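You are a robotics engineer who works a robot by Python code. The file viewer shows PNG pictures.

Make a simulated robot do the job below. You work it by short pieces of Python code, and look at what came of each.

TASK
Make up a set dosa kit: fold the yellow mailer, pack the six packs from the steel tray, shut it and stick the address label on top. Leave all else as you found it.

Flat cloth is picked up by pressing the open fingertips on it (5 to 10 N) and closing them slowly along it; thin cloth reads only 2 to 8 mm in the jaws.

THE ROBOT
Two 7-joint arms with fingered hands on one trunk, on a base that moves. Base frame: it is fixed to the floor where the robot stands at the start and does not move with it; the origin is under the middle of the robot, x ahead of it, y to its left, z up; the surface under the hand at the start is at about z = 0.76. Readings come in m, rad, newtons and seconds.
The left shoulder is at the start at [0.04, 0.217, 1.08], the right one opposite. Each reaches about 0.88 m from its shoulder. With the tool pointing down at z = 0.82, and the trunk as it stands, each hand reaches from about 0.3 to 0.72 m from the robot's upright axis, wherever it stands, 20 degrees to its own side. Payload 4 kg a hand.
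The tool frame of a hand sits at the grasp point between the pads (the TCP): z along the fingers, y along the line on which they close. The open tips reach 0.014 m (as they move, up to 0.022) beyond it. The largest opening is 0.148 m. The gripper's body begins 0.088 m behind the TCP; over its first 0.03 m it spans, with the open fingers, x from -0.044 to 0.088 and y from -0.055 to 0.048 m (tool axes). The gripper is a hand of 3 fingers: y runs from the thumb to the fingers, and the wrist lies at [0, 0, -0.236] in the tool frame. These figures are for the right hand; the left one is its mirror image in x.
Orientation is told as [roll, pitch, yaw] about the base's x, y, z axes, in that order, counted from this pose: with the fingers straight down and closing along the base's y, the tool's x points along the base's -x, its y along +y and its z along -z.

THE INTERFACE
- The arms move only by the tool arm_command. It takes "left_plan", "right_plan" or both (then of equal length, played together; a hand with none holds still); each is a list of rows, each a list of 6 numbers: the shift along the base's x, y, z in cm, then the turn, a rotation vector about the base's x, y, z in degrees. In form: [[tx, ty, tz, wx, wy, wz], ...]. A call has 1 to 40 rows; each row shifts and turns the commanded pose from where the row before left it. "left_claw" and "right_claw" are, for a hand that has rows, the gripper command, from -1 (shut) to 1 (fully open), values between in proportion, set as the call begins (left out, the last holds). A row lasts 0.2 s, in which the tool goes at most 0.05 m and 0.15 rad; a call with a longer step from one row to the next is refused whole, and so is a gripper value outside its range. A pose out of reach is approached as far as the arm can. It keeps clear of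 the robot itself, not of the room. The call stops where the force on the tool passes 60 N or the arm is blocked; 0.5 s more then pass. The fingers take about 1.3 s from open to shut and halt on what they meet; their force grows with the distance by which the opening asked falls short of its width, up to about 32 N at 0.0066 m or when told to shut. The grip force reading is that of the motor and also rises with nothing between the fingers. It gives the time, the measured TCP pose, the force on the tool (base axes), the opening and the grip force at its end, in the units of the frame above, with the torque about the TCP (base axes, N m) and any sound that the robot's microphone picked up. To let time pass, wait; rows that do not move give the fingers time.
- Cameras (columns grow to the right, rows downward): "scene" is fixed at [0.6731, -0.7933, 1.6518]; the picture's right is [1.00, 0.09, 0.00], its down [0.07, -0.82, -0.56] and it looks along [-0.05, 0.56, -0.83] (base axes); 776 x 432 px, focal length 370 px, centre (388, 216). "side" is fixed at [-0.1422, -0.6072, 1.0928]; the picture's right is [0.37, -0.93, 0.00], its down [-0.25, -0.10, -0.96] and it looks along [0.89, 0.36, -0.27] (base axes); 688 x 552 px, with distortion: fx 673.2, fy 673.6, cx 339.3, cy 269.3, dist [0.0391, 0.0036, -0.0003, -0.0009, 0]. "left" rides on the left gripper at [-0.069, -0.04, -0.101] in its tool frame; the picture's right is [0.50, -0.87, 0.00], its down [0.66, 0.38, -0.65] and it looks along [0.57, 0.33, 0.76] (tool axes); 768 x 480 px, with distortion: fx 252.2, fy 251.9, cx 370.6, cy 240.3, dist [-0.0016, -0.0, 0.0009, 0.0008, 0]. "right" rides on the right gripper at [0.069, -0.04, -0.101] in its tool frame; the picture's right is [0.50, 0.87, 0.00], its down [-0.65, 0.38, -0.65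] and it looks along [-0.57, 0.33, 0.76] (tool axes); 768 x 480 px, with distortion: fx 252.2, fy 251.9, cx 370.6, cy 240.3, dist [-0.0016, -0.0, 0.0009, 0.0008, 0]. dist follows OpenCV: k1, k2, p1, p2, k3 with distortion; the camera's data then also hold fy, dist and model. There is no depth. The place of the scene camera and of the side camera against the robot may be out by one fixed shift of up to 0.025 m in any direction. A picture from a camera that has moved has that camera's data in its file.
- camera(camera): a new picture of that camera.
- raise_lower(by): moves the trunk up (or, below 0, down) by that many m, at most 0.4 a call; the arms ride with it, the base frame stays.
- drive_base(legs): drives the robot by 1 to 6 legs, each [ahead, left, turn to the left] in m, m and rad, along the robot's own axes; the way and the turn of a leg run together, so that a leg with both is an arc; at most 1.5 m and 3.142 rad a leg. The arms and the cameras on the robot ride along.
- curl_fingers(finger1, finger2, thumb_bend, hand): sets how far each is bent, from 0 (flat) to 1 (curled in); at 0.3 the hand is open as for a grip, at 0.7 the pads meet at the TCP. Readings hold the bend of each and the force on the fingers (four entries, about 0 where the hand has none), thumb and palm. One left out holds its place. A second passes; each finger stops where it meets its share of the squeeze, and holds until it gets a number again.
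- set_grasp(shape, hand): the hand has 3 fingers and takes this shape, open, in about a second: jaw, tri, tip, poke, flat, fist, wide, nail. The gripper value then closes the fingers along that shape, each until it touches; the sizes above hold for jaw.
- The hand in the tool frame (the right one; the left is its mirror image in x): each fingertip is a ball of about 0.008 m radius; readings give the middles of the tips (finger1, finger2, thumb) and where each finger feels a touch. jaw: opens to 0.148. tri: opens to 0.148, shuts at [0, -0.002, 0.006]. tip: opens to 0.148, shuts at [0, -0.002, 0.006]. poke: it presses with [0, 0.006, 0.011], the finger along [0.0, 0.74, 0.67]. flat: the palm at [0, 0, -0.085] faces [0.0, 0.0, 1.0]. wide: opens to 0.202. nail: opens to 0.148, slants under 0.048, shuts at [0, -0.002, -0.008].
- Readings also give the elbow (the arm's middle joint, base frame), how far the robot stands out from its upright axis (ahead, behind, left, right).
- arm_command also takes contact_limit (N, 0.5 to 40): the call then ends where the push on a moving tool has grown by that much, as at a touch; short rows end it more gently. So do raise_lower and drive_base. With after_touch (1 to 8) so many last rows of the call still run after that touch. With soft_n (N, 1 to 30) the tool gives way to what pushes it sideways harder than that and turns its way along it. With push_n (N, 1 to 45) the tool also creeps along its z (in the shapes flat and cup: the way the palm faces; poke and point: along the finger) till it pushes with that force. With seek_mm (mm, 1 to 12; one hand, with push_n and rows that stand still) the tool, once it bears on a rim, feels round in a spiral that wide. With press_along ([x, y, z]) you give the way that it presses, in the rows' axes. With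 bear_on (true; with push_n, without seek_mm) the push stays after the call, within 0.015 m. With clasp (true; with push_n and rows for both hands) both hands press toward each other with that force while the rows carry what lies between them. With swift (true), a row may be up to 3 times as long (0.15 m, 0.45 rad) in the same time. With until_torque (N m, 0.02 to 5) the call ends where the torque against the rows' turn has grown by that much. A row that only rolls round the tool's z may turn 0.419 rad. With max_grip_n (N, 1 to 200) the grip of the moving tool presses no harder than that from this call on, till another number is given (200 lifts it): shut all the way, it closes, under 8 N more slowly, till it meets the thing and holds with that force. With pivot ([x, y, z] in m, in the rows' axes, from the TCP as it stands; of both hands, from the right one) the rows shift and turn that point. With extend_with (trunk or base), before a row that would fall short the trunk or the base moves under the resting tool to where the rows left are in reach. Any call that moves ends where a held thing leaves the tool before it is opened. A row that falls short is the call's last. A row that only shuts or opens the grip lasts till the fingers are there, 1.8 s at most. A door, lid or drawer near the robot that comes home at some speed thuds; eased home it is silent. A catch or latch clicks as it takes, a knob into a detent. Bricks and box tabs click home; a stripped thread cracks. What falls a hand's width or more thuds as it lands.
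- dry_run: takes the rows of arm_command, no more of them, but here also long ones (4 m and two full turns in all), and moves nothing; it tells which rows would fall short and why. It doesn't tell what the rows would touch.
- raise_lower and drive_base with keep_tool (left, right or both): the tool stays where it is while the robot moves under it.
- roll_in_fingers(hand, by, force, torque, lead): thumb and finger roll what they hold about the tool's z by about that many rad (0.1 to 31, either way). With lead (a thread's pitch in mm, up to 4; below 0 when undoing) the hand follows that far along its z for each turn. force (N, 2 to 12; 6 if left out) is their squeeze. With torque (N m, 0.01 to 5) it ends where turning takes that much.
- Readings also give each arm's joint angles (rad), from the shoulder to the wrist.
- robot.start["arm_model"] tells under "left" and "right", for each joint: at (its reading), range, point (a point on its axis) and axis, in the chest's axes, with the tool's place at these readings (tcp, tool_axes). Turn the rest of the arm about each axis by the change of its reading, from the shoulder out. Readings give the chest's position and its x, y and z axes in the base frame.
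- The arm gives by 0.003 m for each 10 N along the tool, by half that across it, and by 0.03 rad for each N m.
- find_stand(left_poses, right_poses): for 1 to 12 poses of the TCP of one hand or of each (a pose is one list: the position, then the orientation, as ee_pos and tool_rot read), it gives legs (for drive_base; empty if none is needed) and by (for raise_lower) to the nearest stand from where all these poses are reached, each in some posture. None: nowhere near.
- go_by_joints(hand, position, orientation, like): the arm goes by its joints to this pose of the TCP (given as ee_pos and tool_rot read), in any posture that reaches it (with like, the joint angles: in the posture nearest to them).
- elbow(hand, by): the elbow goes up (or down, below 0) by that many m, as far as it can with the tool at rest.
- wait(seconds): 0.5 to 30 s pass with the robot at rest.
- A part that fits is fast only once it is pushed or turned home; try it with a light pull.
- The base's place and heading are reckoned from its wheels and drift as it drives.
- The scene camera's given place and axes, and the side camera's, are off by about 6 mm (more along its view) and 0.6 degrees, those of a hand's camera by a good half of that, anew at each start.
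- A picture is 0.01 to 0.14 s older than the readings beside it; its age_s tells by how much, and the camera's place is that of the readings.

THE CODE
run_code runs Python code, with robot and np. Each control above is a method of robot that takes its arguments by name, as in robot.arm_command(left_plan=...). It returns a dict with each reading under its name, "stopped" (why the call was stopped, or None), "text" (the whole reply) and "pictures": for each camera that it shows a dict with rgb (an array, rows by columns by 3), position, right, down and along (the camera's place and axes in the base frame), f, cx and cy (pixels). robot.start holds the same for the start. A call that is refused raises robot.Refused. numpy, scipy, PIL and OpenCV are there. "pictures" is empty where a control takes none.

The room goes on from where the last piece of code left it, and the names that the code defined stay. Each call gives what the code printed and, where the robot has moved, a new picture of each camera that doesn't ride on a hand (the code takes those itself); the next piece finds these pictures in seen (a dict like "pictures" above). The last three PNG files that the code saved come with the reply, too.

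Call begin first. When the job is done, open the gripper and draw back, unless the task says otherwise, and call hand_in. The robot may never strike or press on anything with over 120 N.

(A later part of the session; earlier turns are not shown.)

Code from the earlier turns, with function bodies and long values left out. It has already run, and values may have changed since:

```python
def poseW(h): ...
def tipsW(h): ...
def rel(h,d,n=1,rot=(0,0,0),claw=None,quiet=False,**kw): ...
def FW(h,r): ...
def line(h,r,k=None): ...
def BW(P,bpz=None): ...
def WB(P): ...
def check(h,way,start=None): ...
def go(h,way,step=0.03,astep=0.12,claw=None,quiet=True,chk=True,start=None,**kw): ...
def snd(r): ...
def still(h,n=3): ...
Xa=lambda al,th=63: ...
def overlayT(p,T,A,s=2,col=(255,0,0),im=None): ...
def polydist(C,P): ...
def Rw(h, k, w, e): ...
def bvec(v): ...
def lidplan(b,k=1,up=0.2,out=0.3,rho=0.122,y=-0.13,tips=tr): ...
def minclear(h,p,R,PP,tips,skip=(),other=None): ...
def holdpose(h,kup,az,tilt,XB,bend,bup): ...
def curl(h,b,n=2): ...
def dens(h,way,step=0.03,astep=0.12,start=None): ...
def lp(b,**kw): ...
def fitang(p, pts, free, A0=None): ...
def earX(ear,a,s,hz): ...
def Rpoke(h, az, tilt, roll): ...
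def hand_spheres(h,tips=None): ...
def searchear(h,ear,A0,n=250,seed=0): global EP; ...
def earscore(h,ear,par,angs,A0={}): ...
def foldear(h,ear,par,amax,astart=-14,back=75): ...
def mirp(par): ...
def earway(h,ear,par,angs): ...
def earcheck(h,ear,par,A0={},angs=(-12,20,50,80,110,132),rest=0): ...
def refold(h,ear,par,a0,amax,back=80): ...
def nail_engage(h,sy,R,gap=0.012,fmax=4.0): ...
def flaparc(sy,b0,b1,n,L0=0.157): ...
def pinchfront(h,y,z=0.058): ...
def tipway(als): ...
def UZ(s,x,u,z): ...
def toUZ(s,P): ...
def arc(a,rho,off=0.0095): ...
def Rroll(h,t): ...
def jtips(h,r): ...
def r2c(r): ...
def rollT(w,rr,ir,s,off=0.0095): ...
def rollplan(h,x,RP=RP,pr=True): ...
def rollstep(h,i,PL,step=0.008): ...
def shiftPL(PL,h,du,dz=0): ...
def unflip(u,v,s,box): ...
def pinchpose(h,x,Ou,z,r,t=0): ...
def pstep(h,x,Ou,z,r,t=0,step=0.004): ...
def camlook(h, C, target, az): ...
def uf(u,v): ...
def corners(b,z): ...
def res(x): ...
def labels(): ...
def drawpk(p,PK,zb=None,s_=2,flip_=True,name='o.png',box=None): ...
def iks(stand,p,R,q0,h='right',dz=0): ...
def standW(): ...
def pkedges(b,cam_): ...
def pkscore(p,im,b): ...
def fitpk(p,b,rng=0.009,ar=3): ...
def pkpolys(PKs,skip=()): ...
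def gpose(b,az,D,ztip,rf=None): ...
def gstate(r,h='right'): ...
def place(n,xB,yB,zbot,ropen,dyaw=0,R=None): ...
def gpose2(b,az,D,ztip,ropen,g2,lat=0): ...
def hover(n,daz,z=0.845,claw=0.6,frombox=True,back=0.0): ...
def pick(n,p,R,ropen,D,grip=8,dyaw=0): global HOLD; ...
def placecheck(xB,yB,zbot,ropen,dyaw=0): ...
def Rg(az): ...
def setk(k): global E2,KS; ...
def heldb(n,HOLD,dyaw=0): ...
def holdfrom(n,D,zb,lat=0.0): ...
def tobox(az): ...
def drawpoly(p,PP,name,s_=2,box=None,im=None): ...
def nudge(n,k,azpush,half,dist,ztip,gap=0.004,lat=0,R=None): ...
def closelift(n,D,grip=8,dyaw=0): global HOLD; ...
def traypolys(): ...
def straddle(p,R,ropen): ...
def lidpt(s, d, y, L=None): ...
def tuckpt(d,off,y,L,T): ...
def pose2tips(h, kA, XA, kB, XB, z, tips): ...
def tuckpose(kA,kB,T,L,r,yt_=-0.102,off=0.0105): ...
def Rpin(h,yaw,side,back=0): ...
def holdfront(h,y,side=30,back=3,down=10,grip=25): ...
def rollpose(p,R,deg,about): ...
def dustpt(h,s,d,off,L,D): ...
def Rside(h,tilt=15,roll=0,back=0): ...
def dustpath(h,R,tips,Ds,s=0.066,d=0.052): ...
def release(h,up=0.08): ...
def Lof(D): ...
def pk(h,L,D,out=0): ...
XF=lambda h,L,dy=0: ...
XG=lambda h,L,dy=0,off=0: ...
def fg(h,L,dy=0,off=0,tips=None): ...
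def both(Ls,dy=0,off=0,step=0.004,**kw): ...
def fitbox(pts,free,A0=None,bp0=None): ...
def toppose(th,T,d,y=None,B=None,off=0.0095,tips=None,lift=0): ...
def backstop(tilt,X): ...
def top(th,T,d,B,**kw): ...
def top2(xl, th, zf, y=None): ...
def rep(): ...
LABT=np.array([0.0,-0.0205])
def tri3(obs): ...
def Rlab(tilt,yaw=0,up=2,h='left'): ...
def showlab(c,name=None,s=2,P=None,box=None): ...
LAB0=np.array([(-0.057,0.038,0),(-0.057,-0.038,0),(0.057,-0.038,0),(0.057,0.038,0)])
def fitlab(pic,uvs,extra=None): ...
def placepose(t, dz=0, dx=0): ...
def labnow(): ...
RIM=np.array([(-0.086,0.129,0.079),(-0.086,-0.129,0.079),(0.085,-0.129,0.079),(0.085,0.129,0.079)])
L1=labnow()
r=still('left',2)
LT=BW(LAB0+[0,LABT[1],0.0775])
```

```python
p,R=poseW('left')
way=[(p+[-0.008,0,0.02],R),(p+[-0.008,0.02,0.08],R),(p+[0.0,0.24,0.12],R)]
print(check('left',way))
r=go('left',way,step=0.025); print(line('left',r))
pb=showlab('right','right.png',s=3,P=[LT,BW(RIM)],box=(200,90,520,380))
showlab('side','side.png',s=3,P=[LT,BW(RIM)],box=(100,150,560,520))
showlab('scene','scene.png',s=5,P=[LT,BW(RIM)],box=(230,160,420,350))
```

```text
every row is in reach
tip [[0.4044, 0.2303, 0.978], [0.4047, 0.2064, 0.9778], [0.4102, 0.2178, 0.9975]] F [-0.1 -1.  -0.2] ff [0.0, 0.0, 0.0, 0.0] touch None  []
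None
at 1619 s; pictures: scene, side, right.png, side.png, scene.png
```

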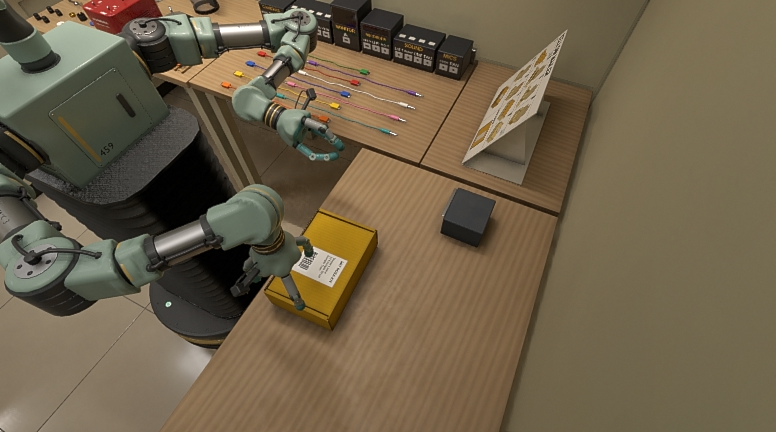

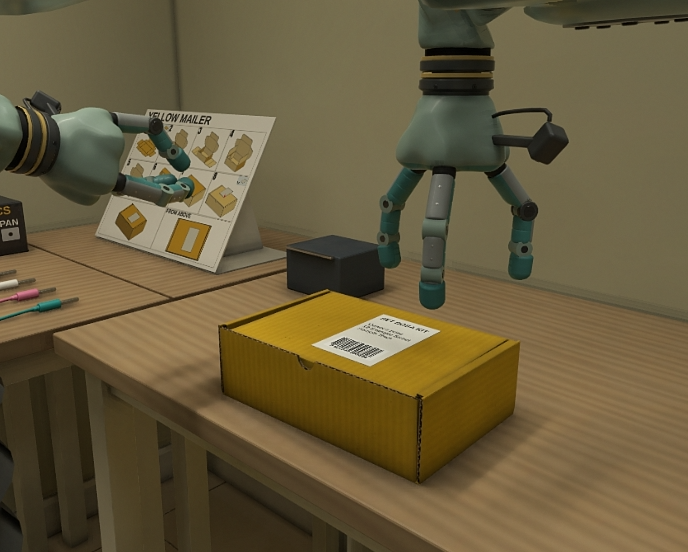

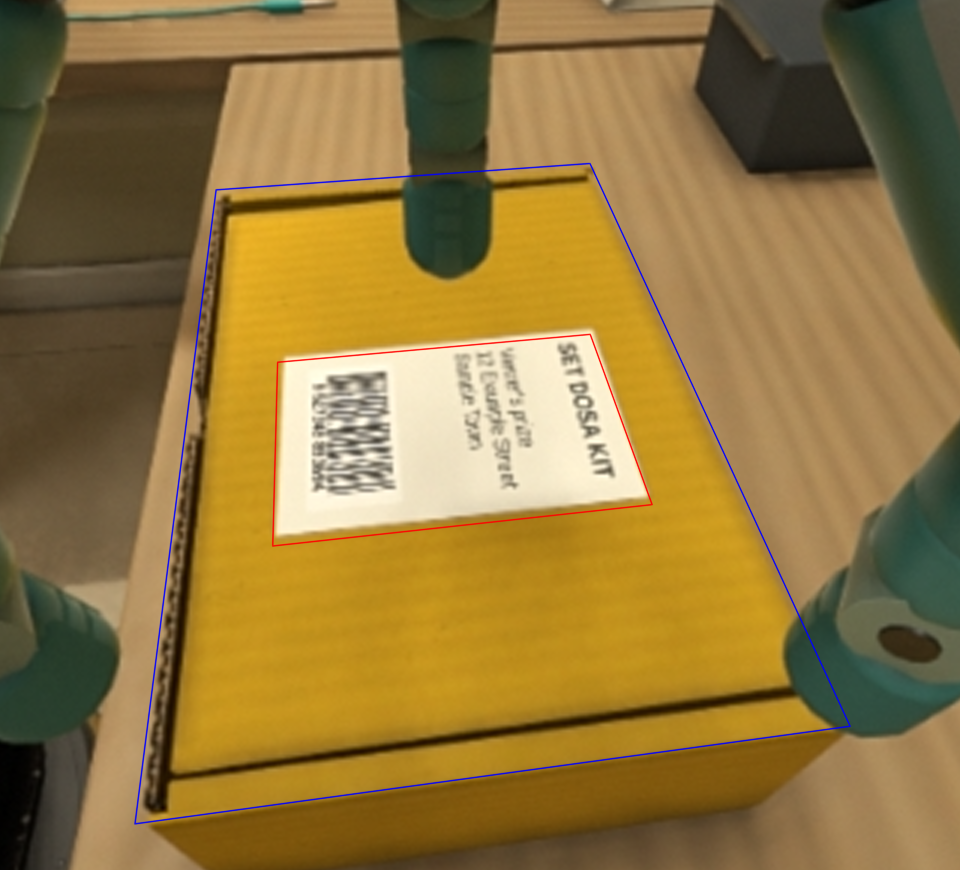

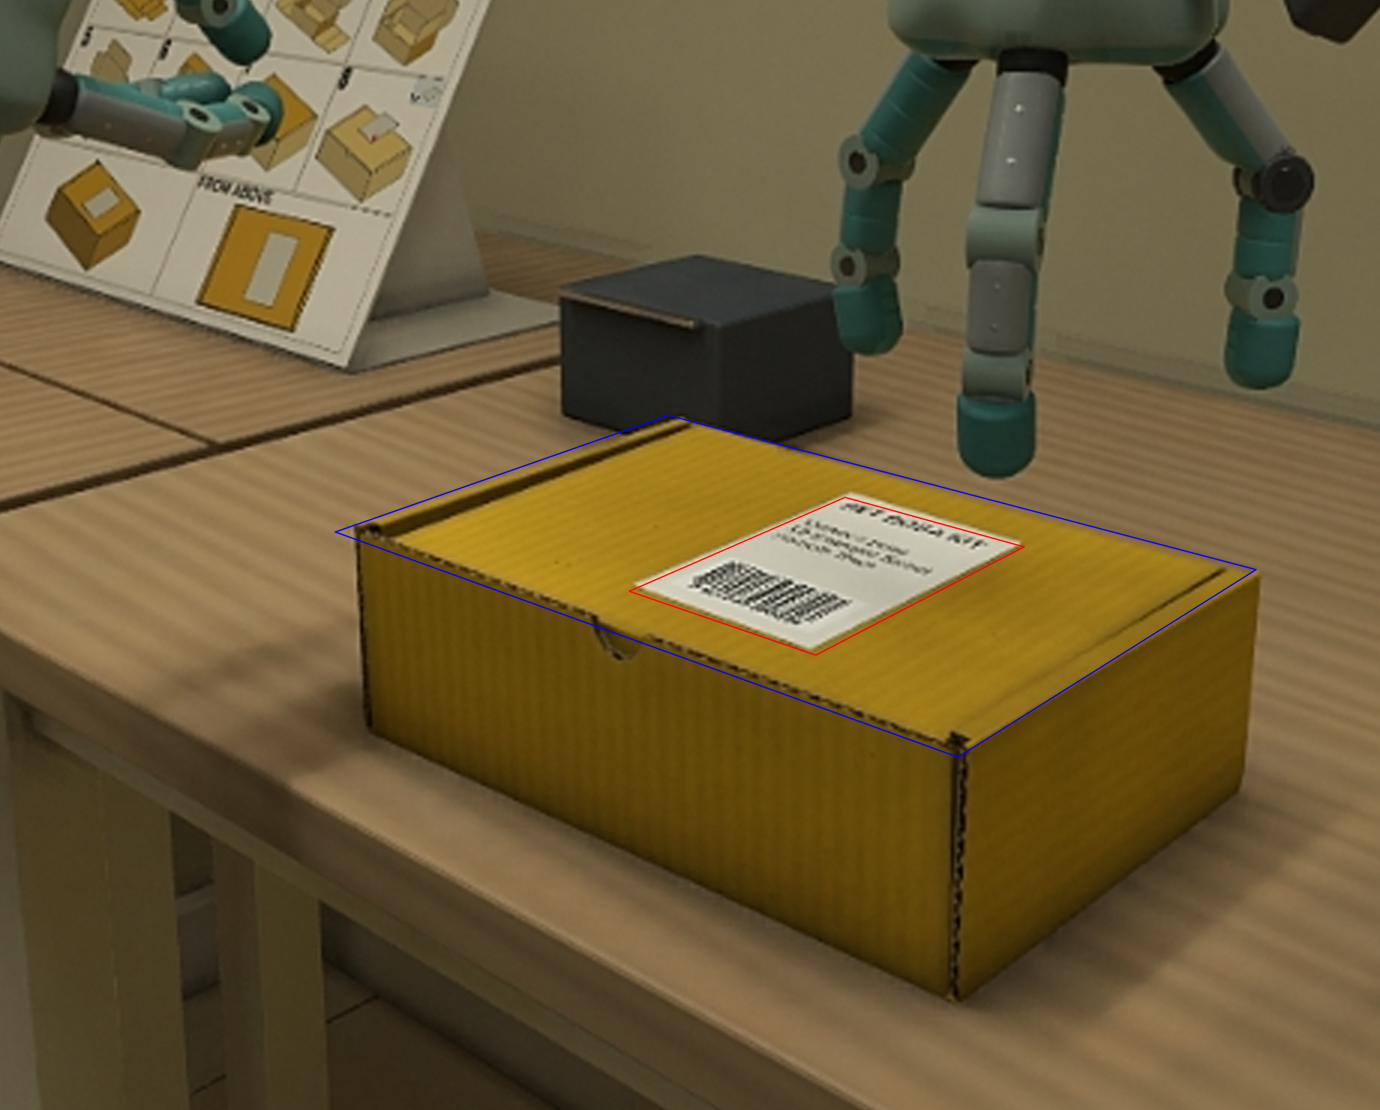

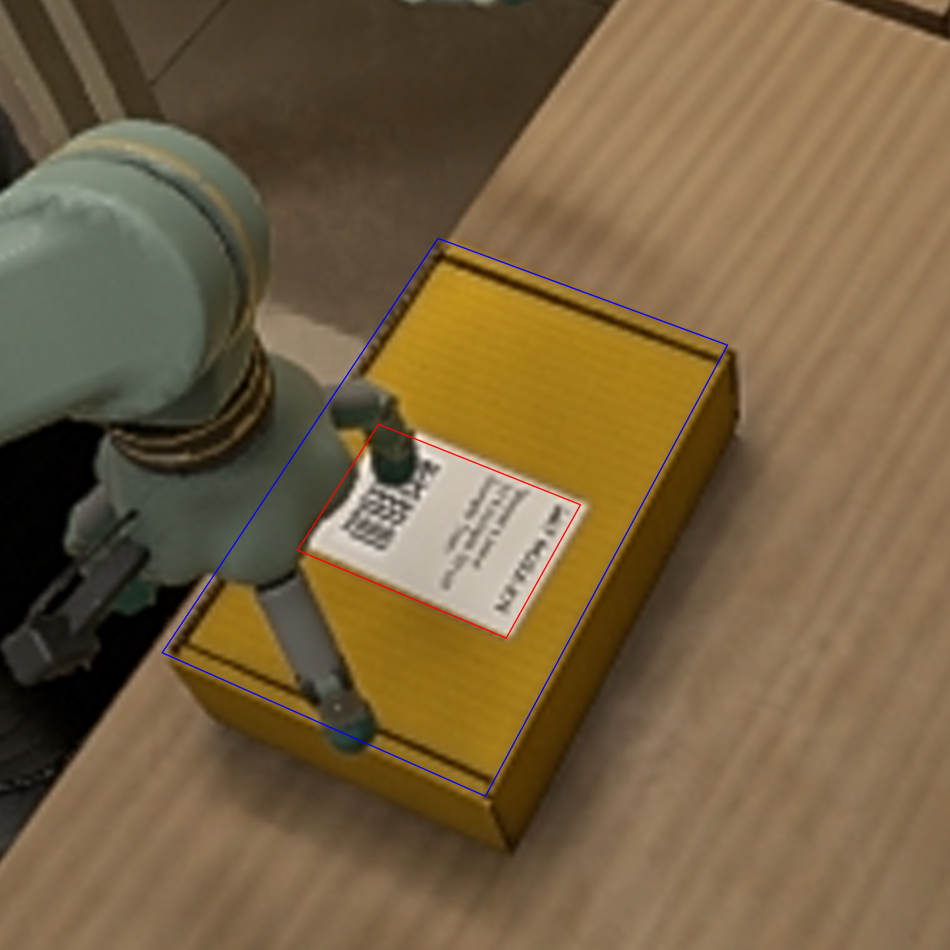

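```python
p,R=poseW('right'); Rv=R.copy()
r=rel('right',[0,0,0],n=7,claw=-0.97,quiet=True,max_grip_n=10); print(line('right',r))
def above(x,y,z): return BW([[x+0.002,LABT[1]+y,z+0.014]])[0]
r=go('right',[(above(0,0,0.115),Rv),(above(0,0,0.088),Rv)],step=0.02); print(line('right',r))
r=still('right',3); print(line('right',r))
r=rel('right',[0,0,-0.016],n=10,quiet=True,contact_limit=2.0); print(r['stopped']); print(line('right',r)); print(WB(np.array(tipsW('right'))))
r=still('right',3); print(line('right',r))
showlab('side','side.png',s=3,P=[LT,BW(RIM)],box=(190,230,560,520))
showlab('right','right.png',s=2,P=[LT,BW(RIM)])
```

```text
tip [[0.4572, -0.1071, 0.9252], [0.4626, -0.0977, 0.926], [0.4672, -0.1084, 0.9257]] F [0. 0. 0.] ff [0.0, 0.0, 0.1, 0.0] touch None  []
None
tip [[0.466, -0.023, 0.8541], [0.4713, -0.0136, 0.8549], [0.4759, -0.0243, 0.8546]] F [0.  0.2 0. ] ff [0.0, 0.0, 0.0, 0.0] touch None  []
None
tip [[0.466, -0.0231, 0.854], [0.4714, -0.0137, 0.8548], [0.476, -0.0244, 0.8545]] F [-0.2  0.1 -0.1] ff [0.0, 0.1, 0.1, 0.0] touch None  []
None
stopped in row 6 (right hand): the force on the tool changed by as much as was asked; the commanded pose now lies on the row's line, as far along as the tool got
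tip [[0.4668, -0.0235, 0.8478], [0.4721, -0.014, 0.8486], [0.4768, -0.0248, 0.8483]] F [-0.5 -0.4  1.2] ff [0.0, 0.0, 0.1, 0.1] touch None stop []
None
[[-0.0037 -0.0228  0.0868]
 [ 0.002  -0.0135  0.0876]
 [ 0.0063 -0.0244  0.0873]]
tip [[0.4666, -0.0233, 0.8478], [0.472, -0.0139, 0.8486], [0.4766, -0.0246, 0.8483]] F [ 0.4 -0.5  1.2] ff [0.1, 0.0, 0.1, 0.0] touch None  []
None
at 1630 s; pictures: scene, side, side.png, right.png
```

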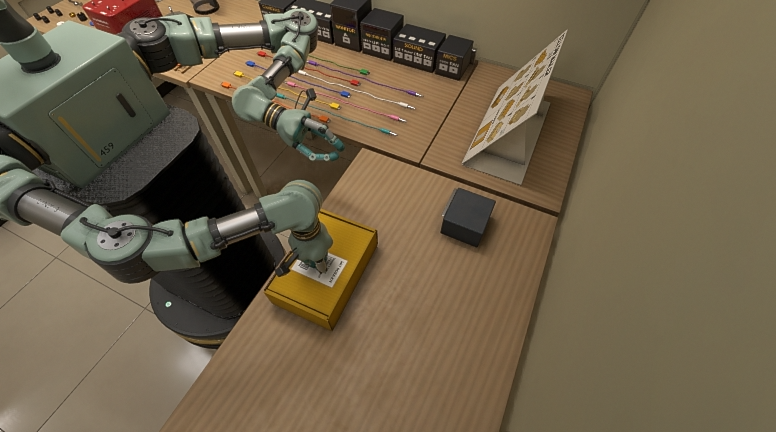

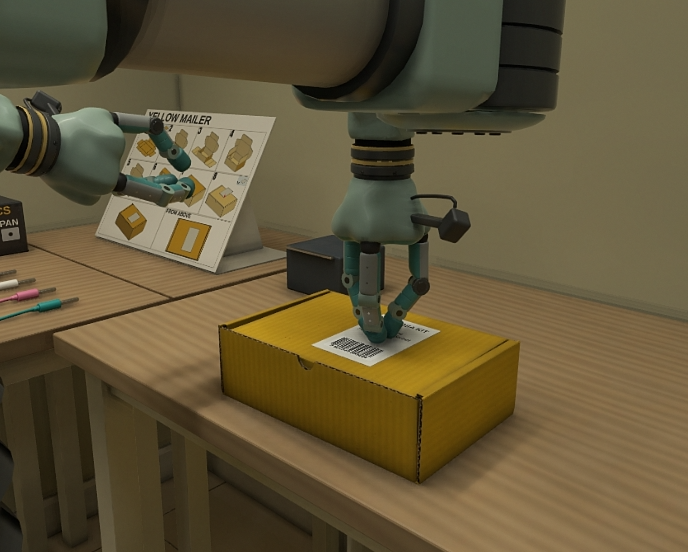

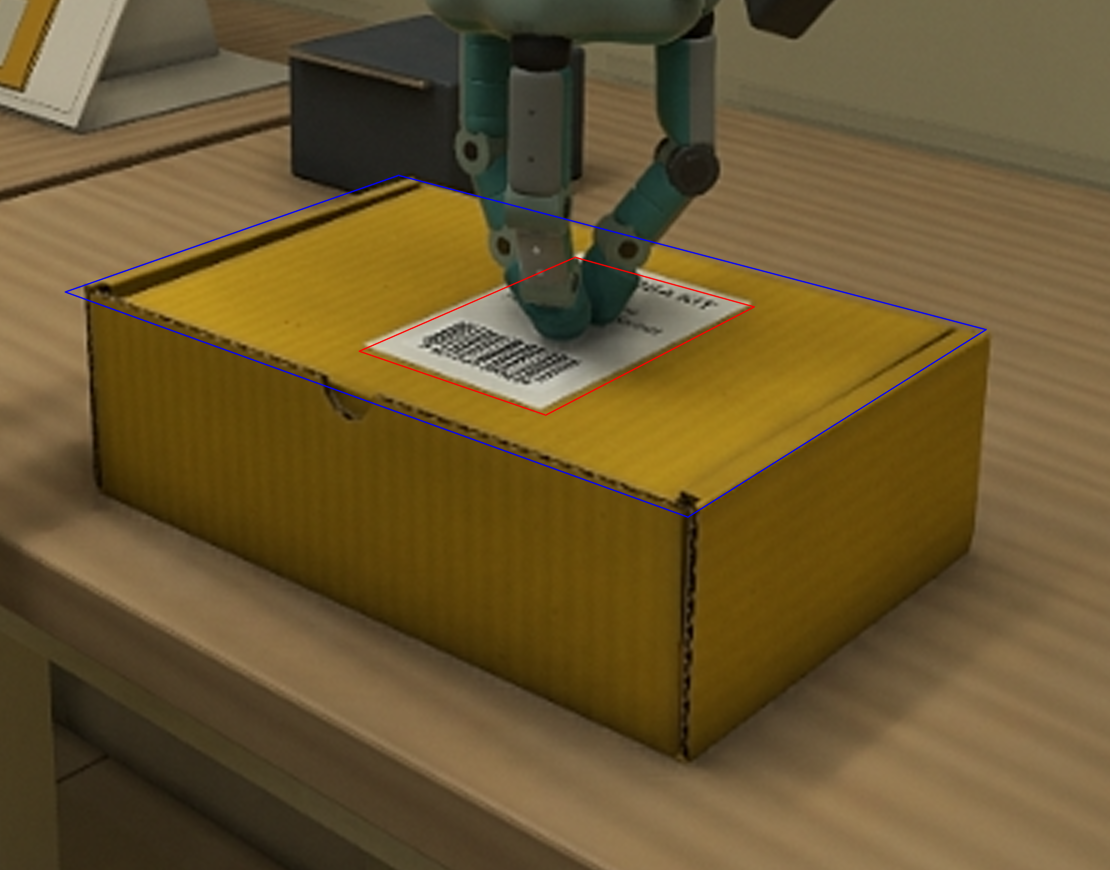

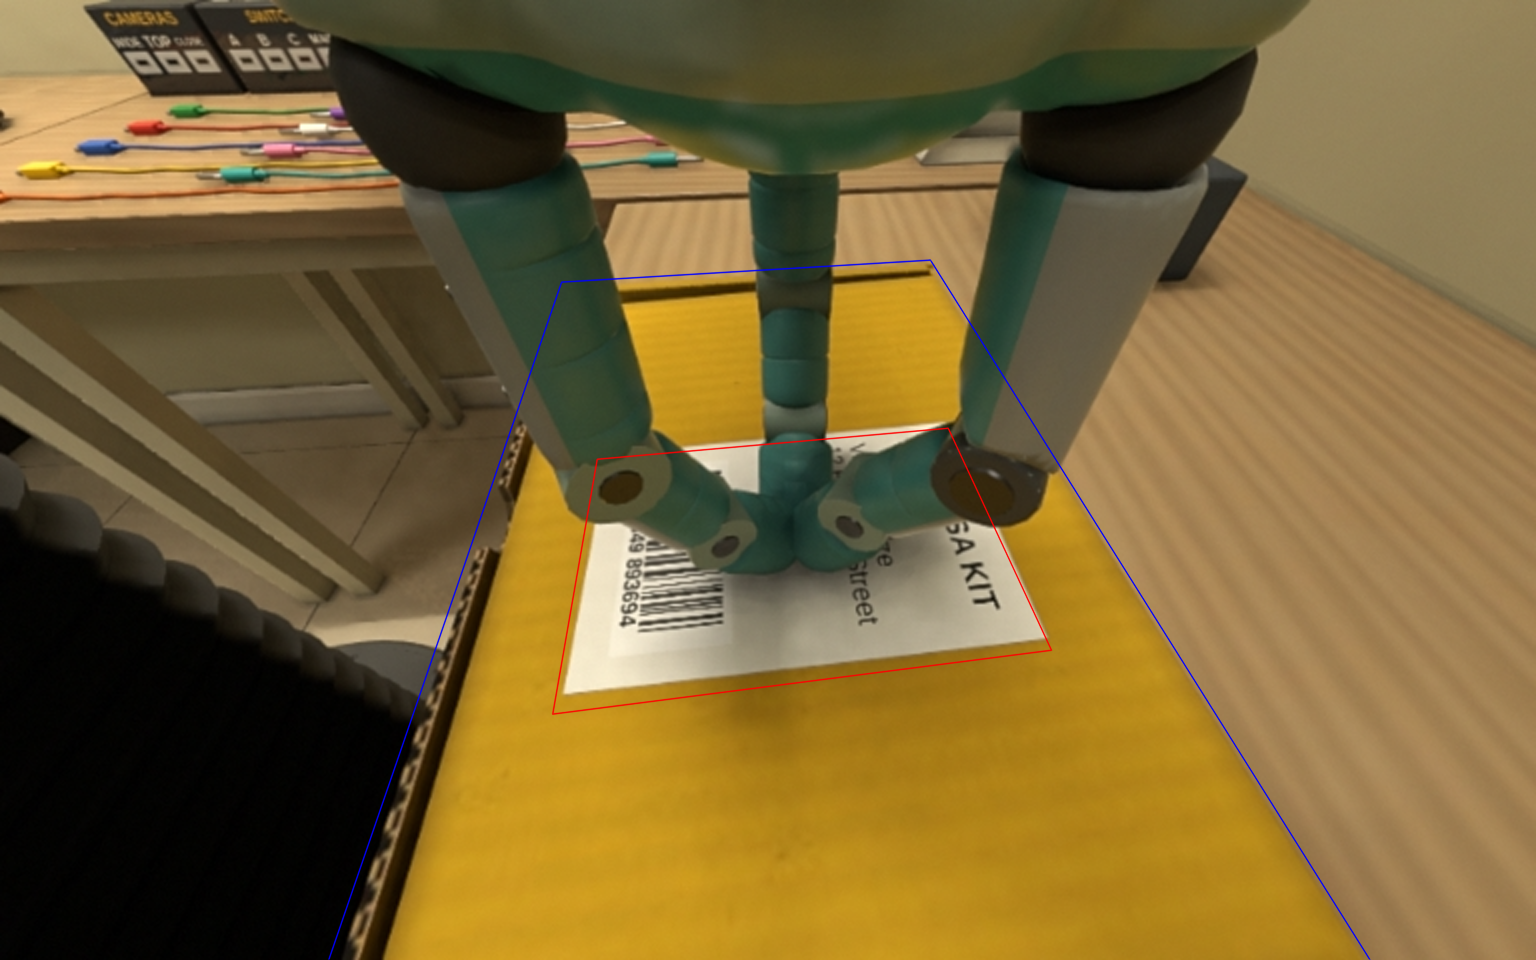

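```python
for i in range(10):
    r=rel('right',[0,0,-0.0008],n=1,quiet=True); snd(r)
    r=still('right',3); F=FW('right',r); snd(r)
    print(i,WB(np.array(tipsW('right')))[:,2].round(4),np.round(F,1))
    if F[2]>7: break
showlab('side','side.png',s=3,P=[LT,BW(RIM)],box=(190,230,560,520))
showlab('right','right.png',s=2,P=[LT,BW(RIM)])
```

```text
0 [0.0868 0.0876 0.0873] [ 0.2 -0.1  1.4]
1 [0.0866 0.0874 0.0871] [0.3 0.5 2.6]
2 [0.0864 0.0872 0.0869] [-1.6  0.2  5. ]
3 [0.0864 0.0872 0.0869] [-0.3 -1.   5. ]
4 [0.0864 0.0872 0.0869] [-0.2 -0.1  6.9]
5 [0.0864 0.0872 0.0869] [-0.1  0.6  6.7]
6 [0.0863 0.0871 0.0868] [-0.6  0.6  8.5]
at 1638 s; pictures: scene, side, side.png, right.png
```

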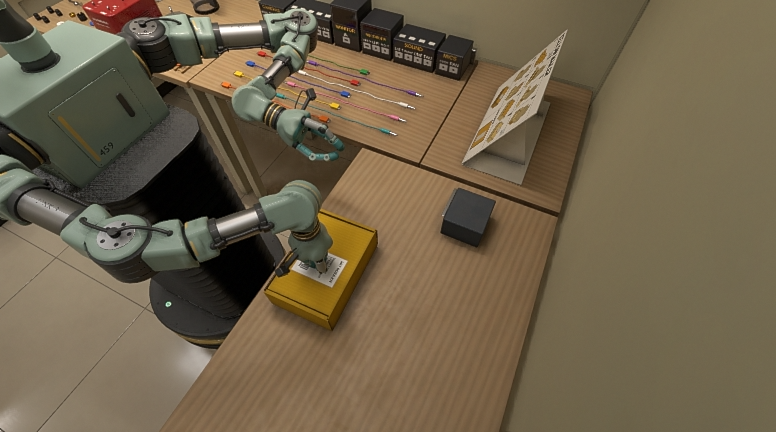

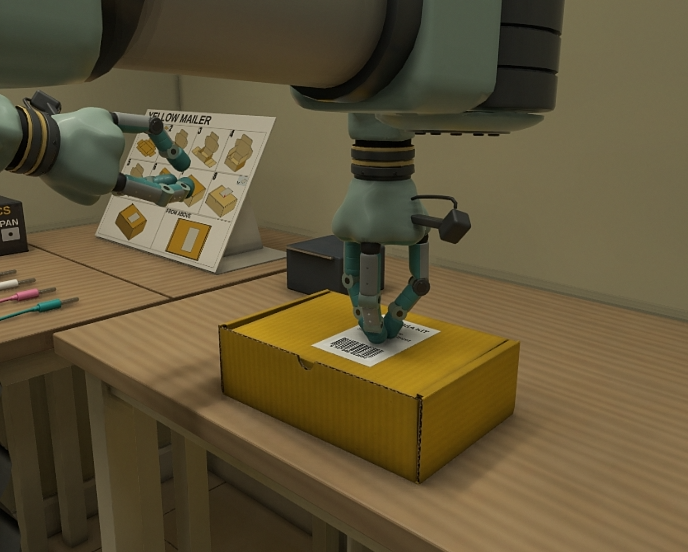

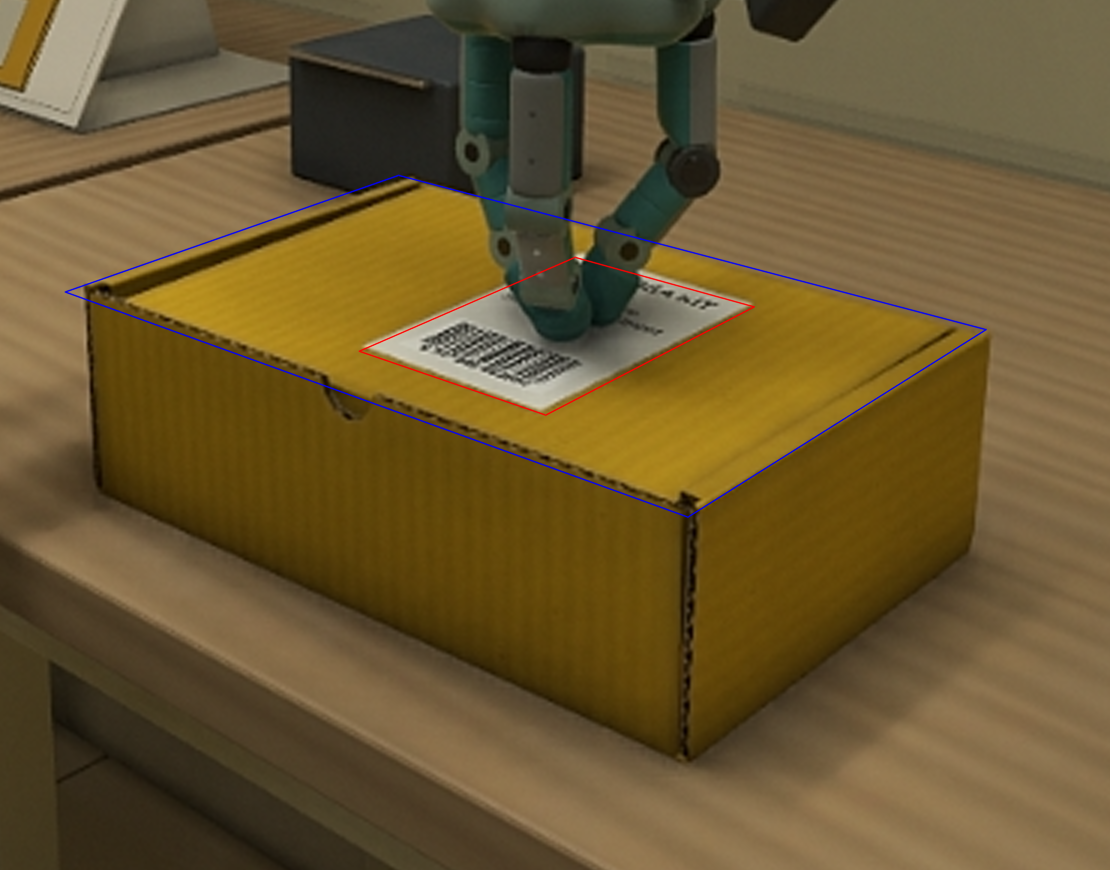

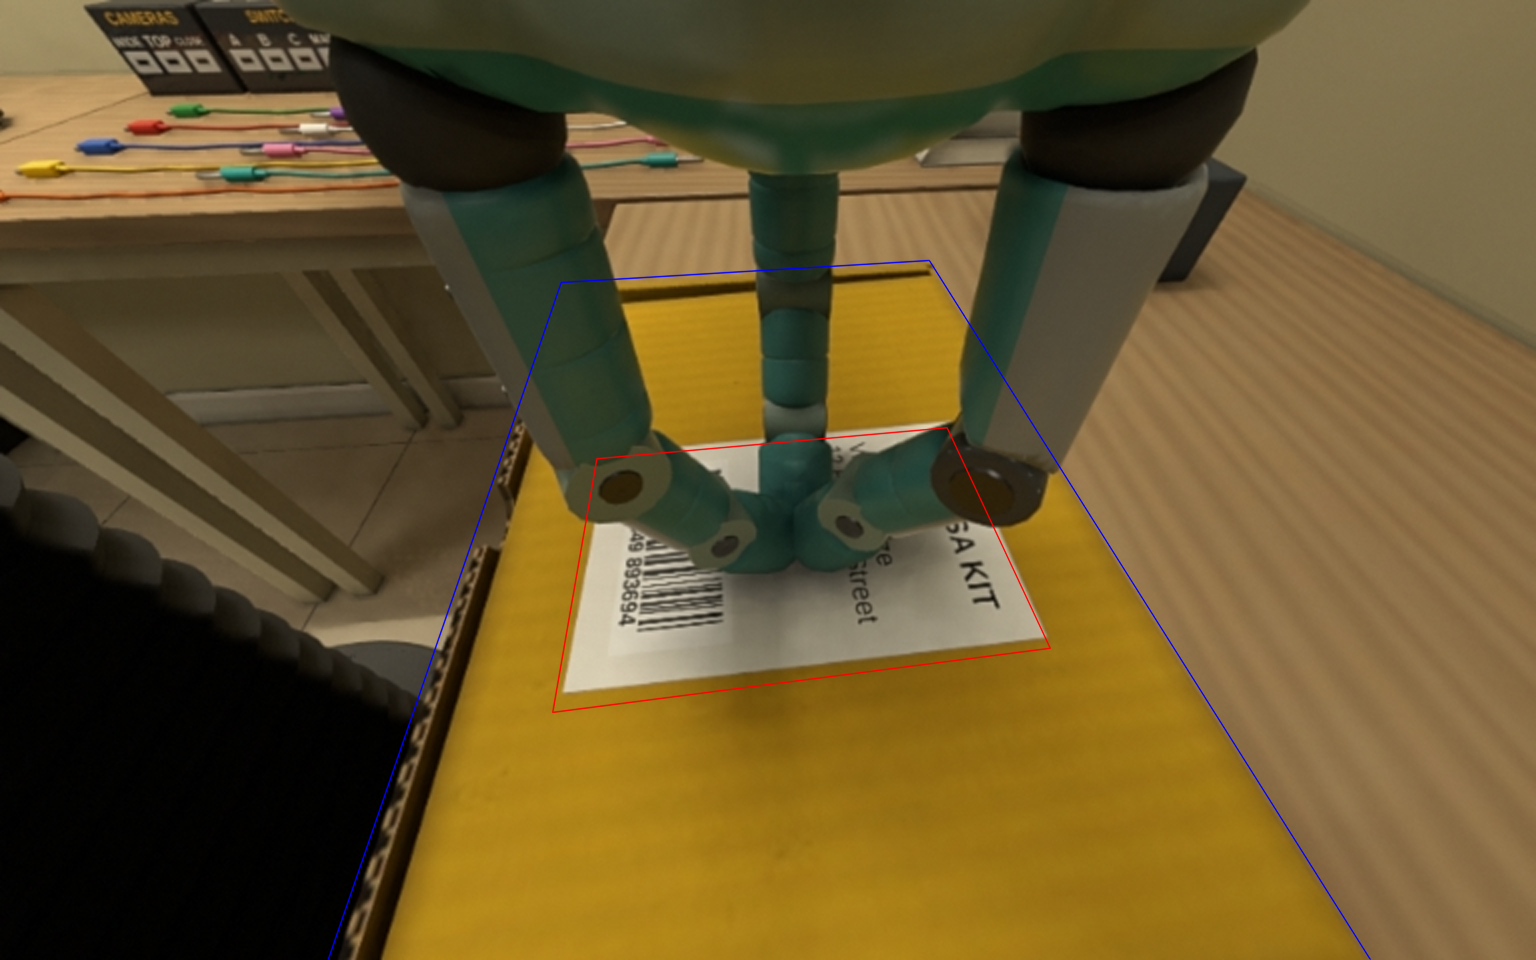

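```python
r=still('right',6); print(np.round(FW('right',r),1))
def press(x,y,N=8):
    p,R=poseW('right')
    up=p.copy(); up[2]=above(0,0,0.086)[2]
    go('right',[(up,Rv),(above(x,y+0.0015,0.086),Rv)],step=0.012,chk=False)
    still('right',1)
    r=rel('right',[0,0,-0.014],n=8,quiet=True,contact_limit=2.5); snd(r)
    z0=WB(np.array(tipsW('right')))[:,2].min()
    r=rel('right',[0,0,0],n=10,quiet=True,push_n=N); snd(r)
    T=WB(np.array(tipsW('right')))
    print((x,y),T.mean(0).round(4),round(z0,4),T[:,2].min().round(4),np.round(FW('right',r),1),r['stopped'])
for x,y in [(0.043,0),(0.043,0.024),(0.043,-0.024),(0.021,-0.024),(0.021,0),(0.021,0.024),(0,0.024),(0,-0.024)]:
    press(x,y)
rel('right',[0,0,0.012],n=3,quiet=True)
showlab('side','side.png',s=3,P=[LT,BW(RIM)],box=(190,230,560,520))
showlab('right','right.png',s=2,P=[LT,BW(RIM)])
```

```text
[-0.6  0.6  8.3]
(0.043, 0) [ 0.0464 -0.02    0.0894] 0.0884 0.089 [-1.  -0.5  7.5] None
(0.043, 0.024) [0.0459 0.0054 0.0887] 0.0888 0.0882 [-0.3 -0.1  7.4] None
(0.043, -0.024) [ 0.0445 -0.0445  0.0904] 0.0903 0.09 [-0.7 -0.7  6.9] None
(0.021, -0.024) [ 0.0214 -0.0425  0.0891] 0.089 0.0888 [-0.5 -1.4  7. ] None
(0.021, 0) [ 0.0243 -0.0159  0.0886] 0.0886 0.0884 [-0.6 -0.1  6.9] None
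(0.021, 0.024) [0.0228 0.004  0.088 ] 0.0879 0.0877 [ 0.3 -0.3  6.8] None
(0, 0.024) [0.0025 0.0046 0.088 ] 0.0866 0.0876 [-0.3  0.3  6.9] None
(0, -0.024) [ 0.0014 -0.0417  0.0866] 0.0856 0.086 [-0.6 -1.1  7. ] None
at 1684 s; pictures: scene, side, side.png, right.png
```

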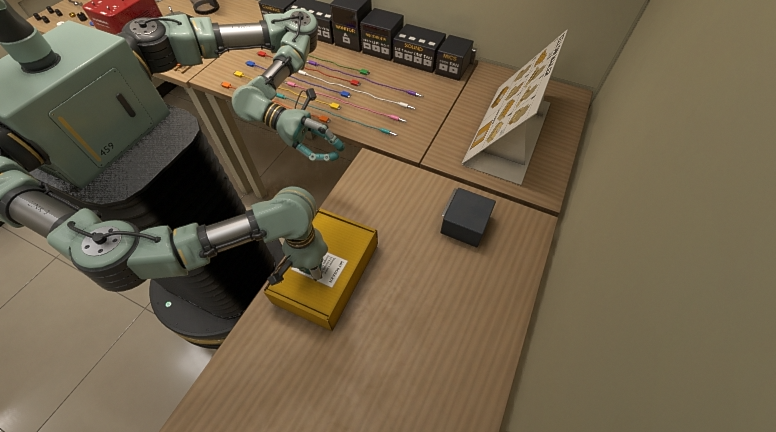

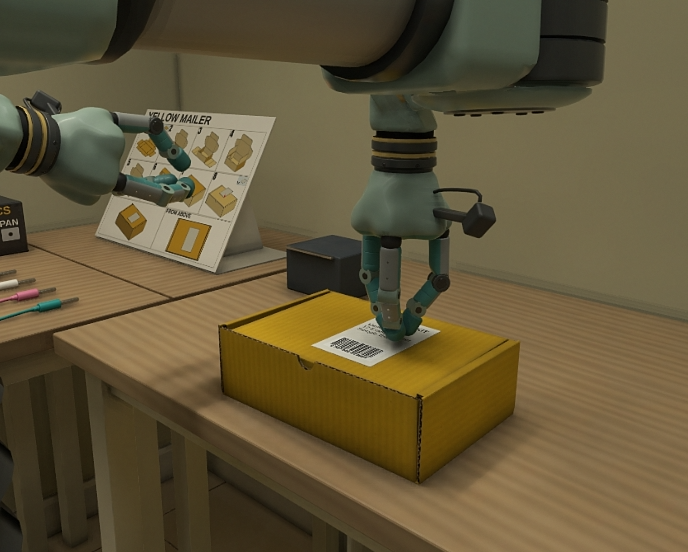

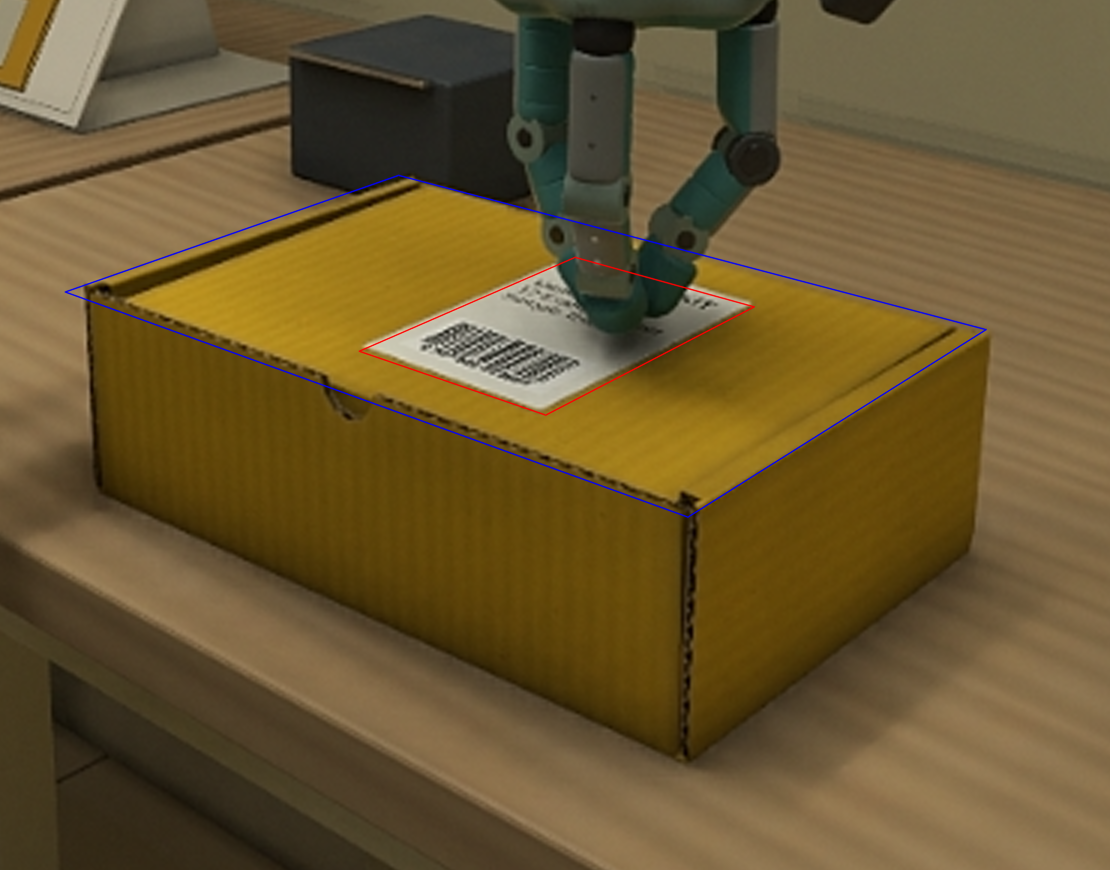

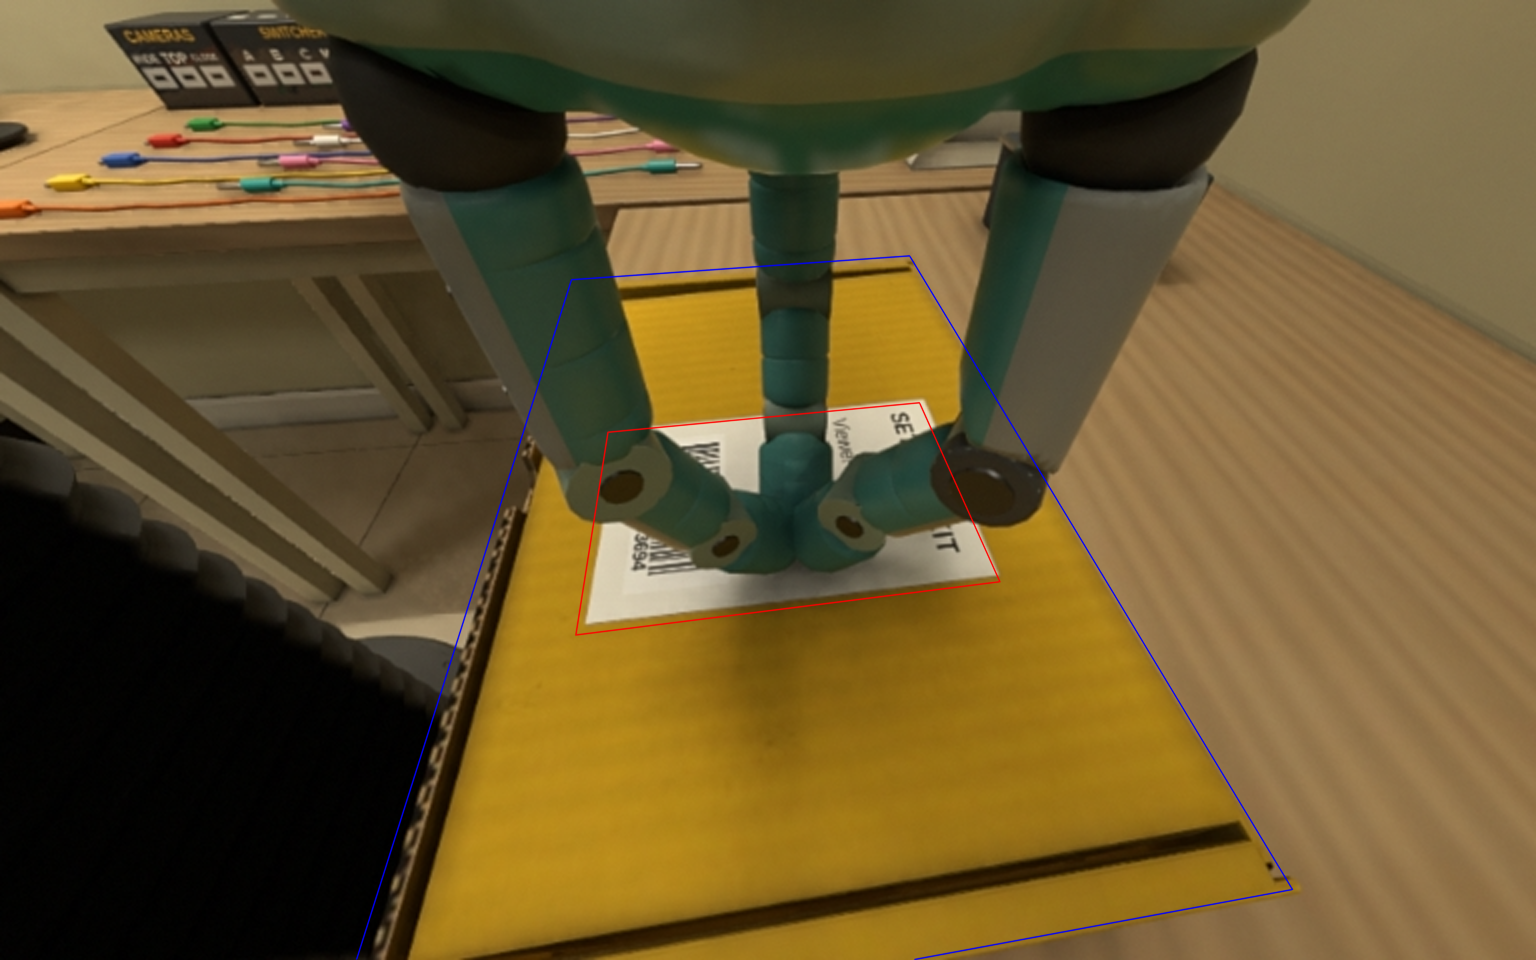

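```python
for x,y in [(-0.021,-0.024),(-0.021,0),(-0.021,0.024),(-0.043,0.024),(-0.043,0),(-0.043,-0.024)]:
    press(x,y,8)
press(0.003,0,12)
r=rel('right',[0,0,0],n=8,quiet=True,push_n=12); print(np.round(FW('right',r),1),WB(np.array(tipsW('right')))[:,2]); snd(r)
rel('right',[0,0,0.015],n=4,quiet=True)
rel('right',[0,0,0.04],n=3,quiet=True)
showlab('side','side.png',s=3,P=[LT,BW(RIM)],box=(190,230,560,520))
showlab('right','right.png',s=2,P=[LT,BW(RIM)])
```

```text
(-0.021, -0.024) [-0.0203 -0.0414  0.0879] 0.0871 0.0868 [-1.8 -0.5  7.1] None
(-0.021, 0) [-0.0203 -0.0214  0.0879] 0.0868 0.0873 [-1.6 -0.4  6.6] None
(-0.021, 0.024) [-0.0188  0.0068  0.088 ] 0.086 0.0878 [-1.4 -1.6  6.7] None
(-0.043, 0.024) [-0.0427  0.005   0.0861] 0.0854 0.0857 [-1.3 -0.   6.8] None
(-0.043, 0) [-0.0397 -0.018   0.086 ] 0.0852 0.0853 [-0.3  0.9  6.8] None
(-0.043, -0.024) [-0.0401 -0.0449  0.0862] 0.0848 0.0858 [-1.1 -0.7  6.7] None
(0.003, 0) [ 0.005  -0.0176  0.0878] 0.0866 0.0871 [-1.8 -1.4 10.7] None
[-1.9 -1.4 12.2] [0.0871 0.0883 0.088 ]
at 1725 s; pictures: scene, side, side.png, right.png
```

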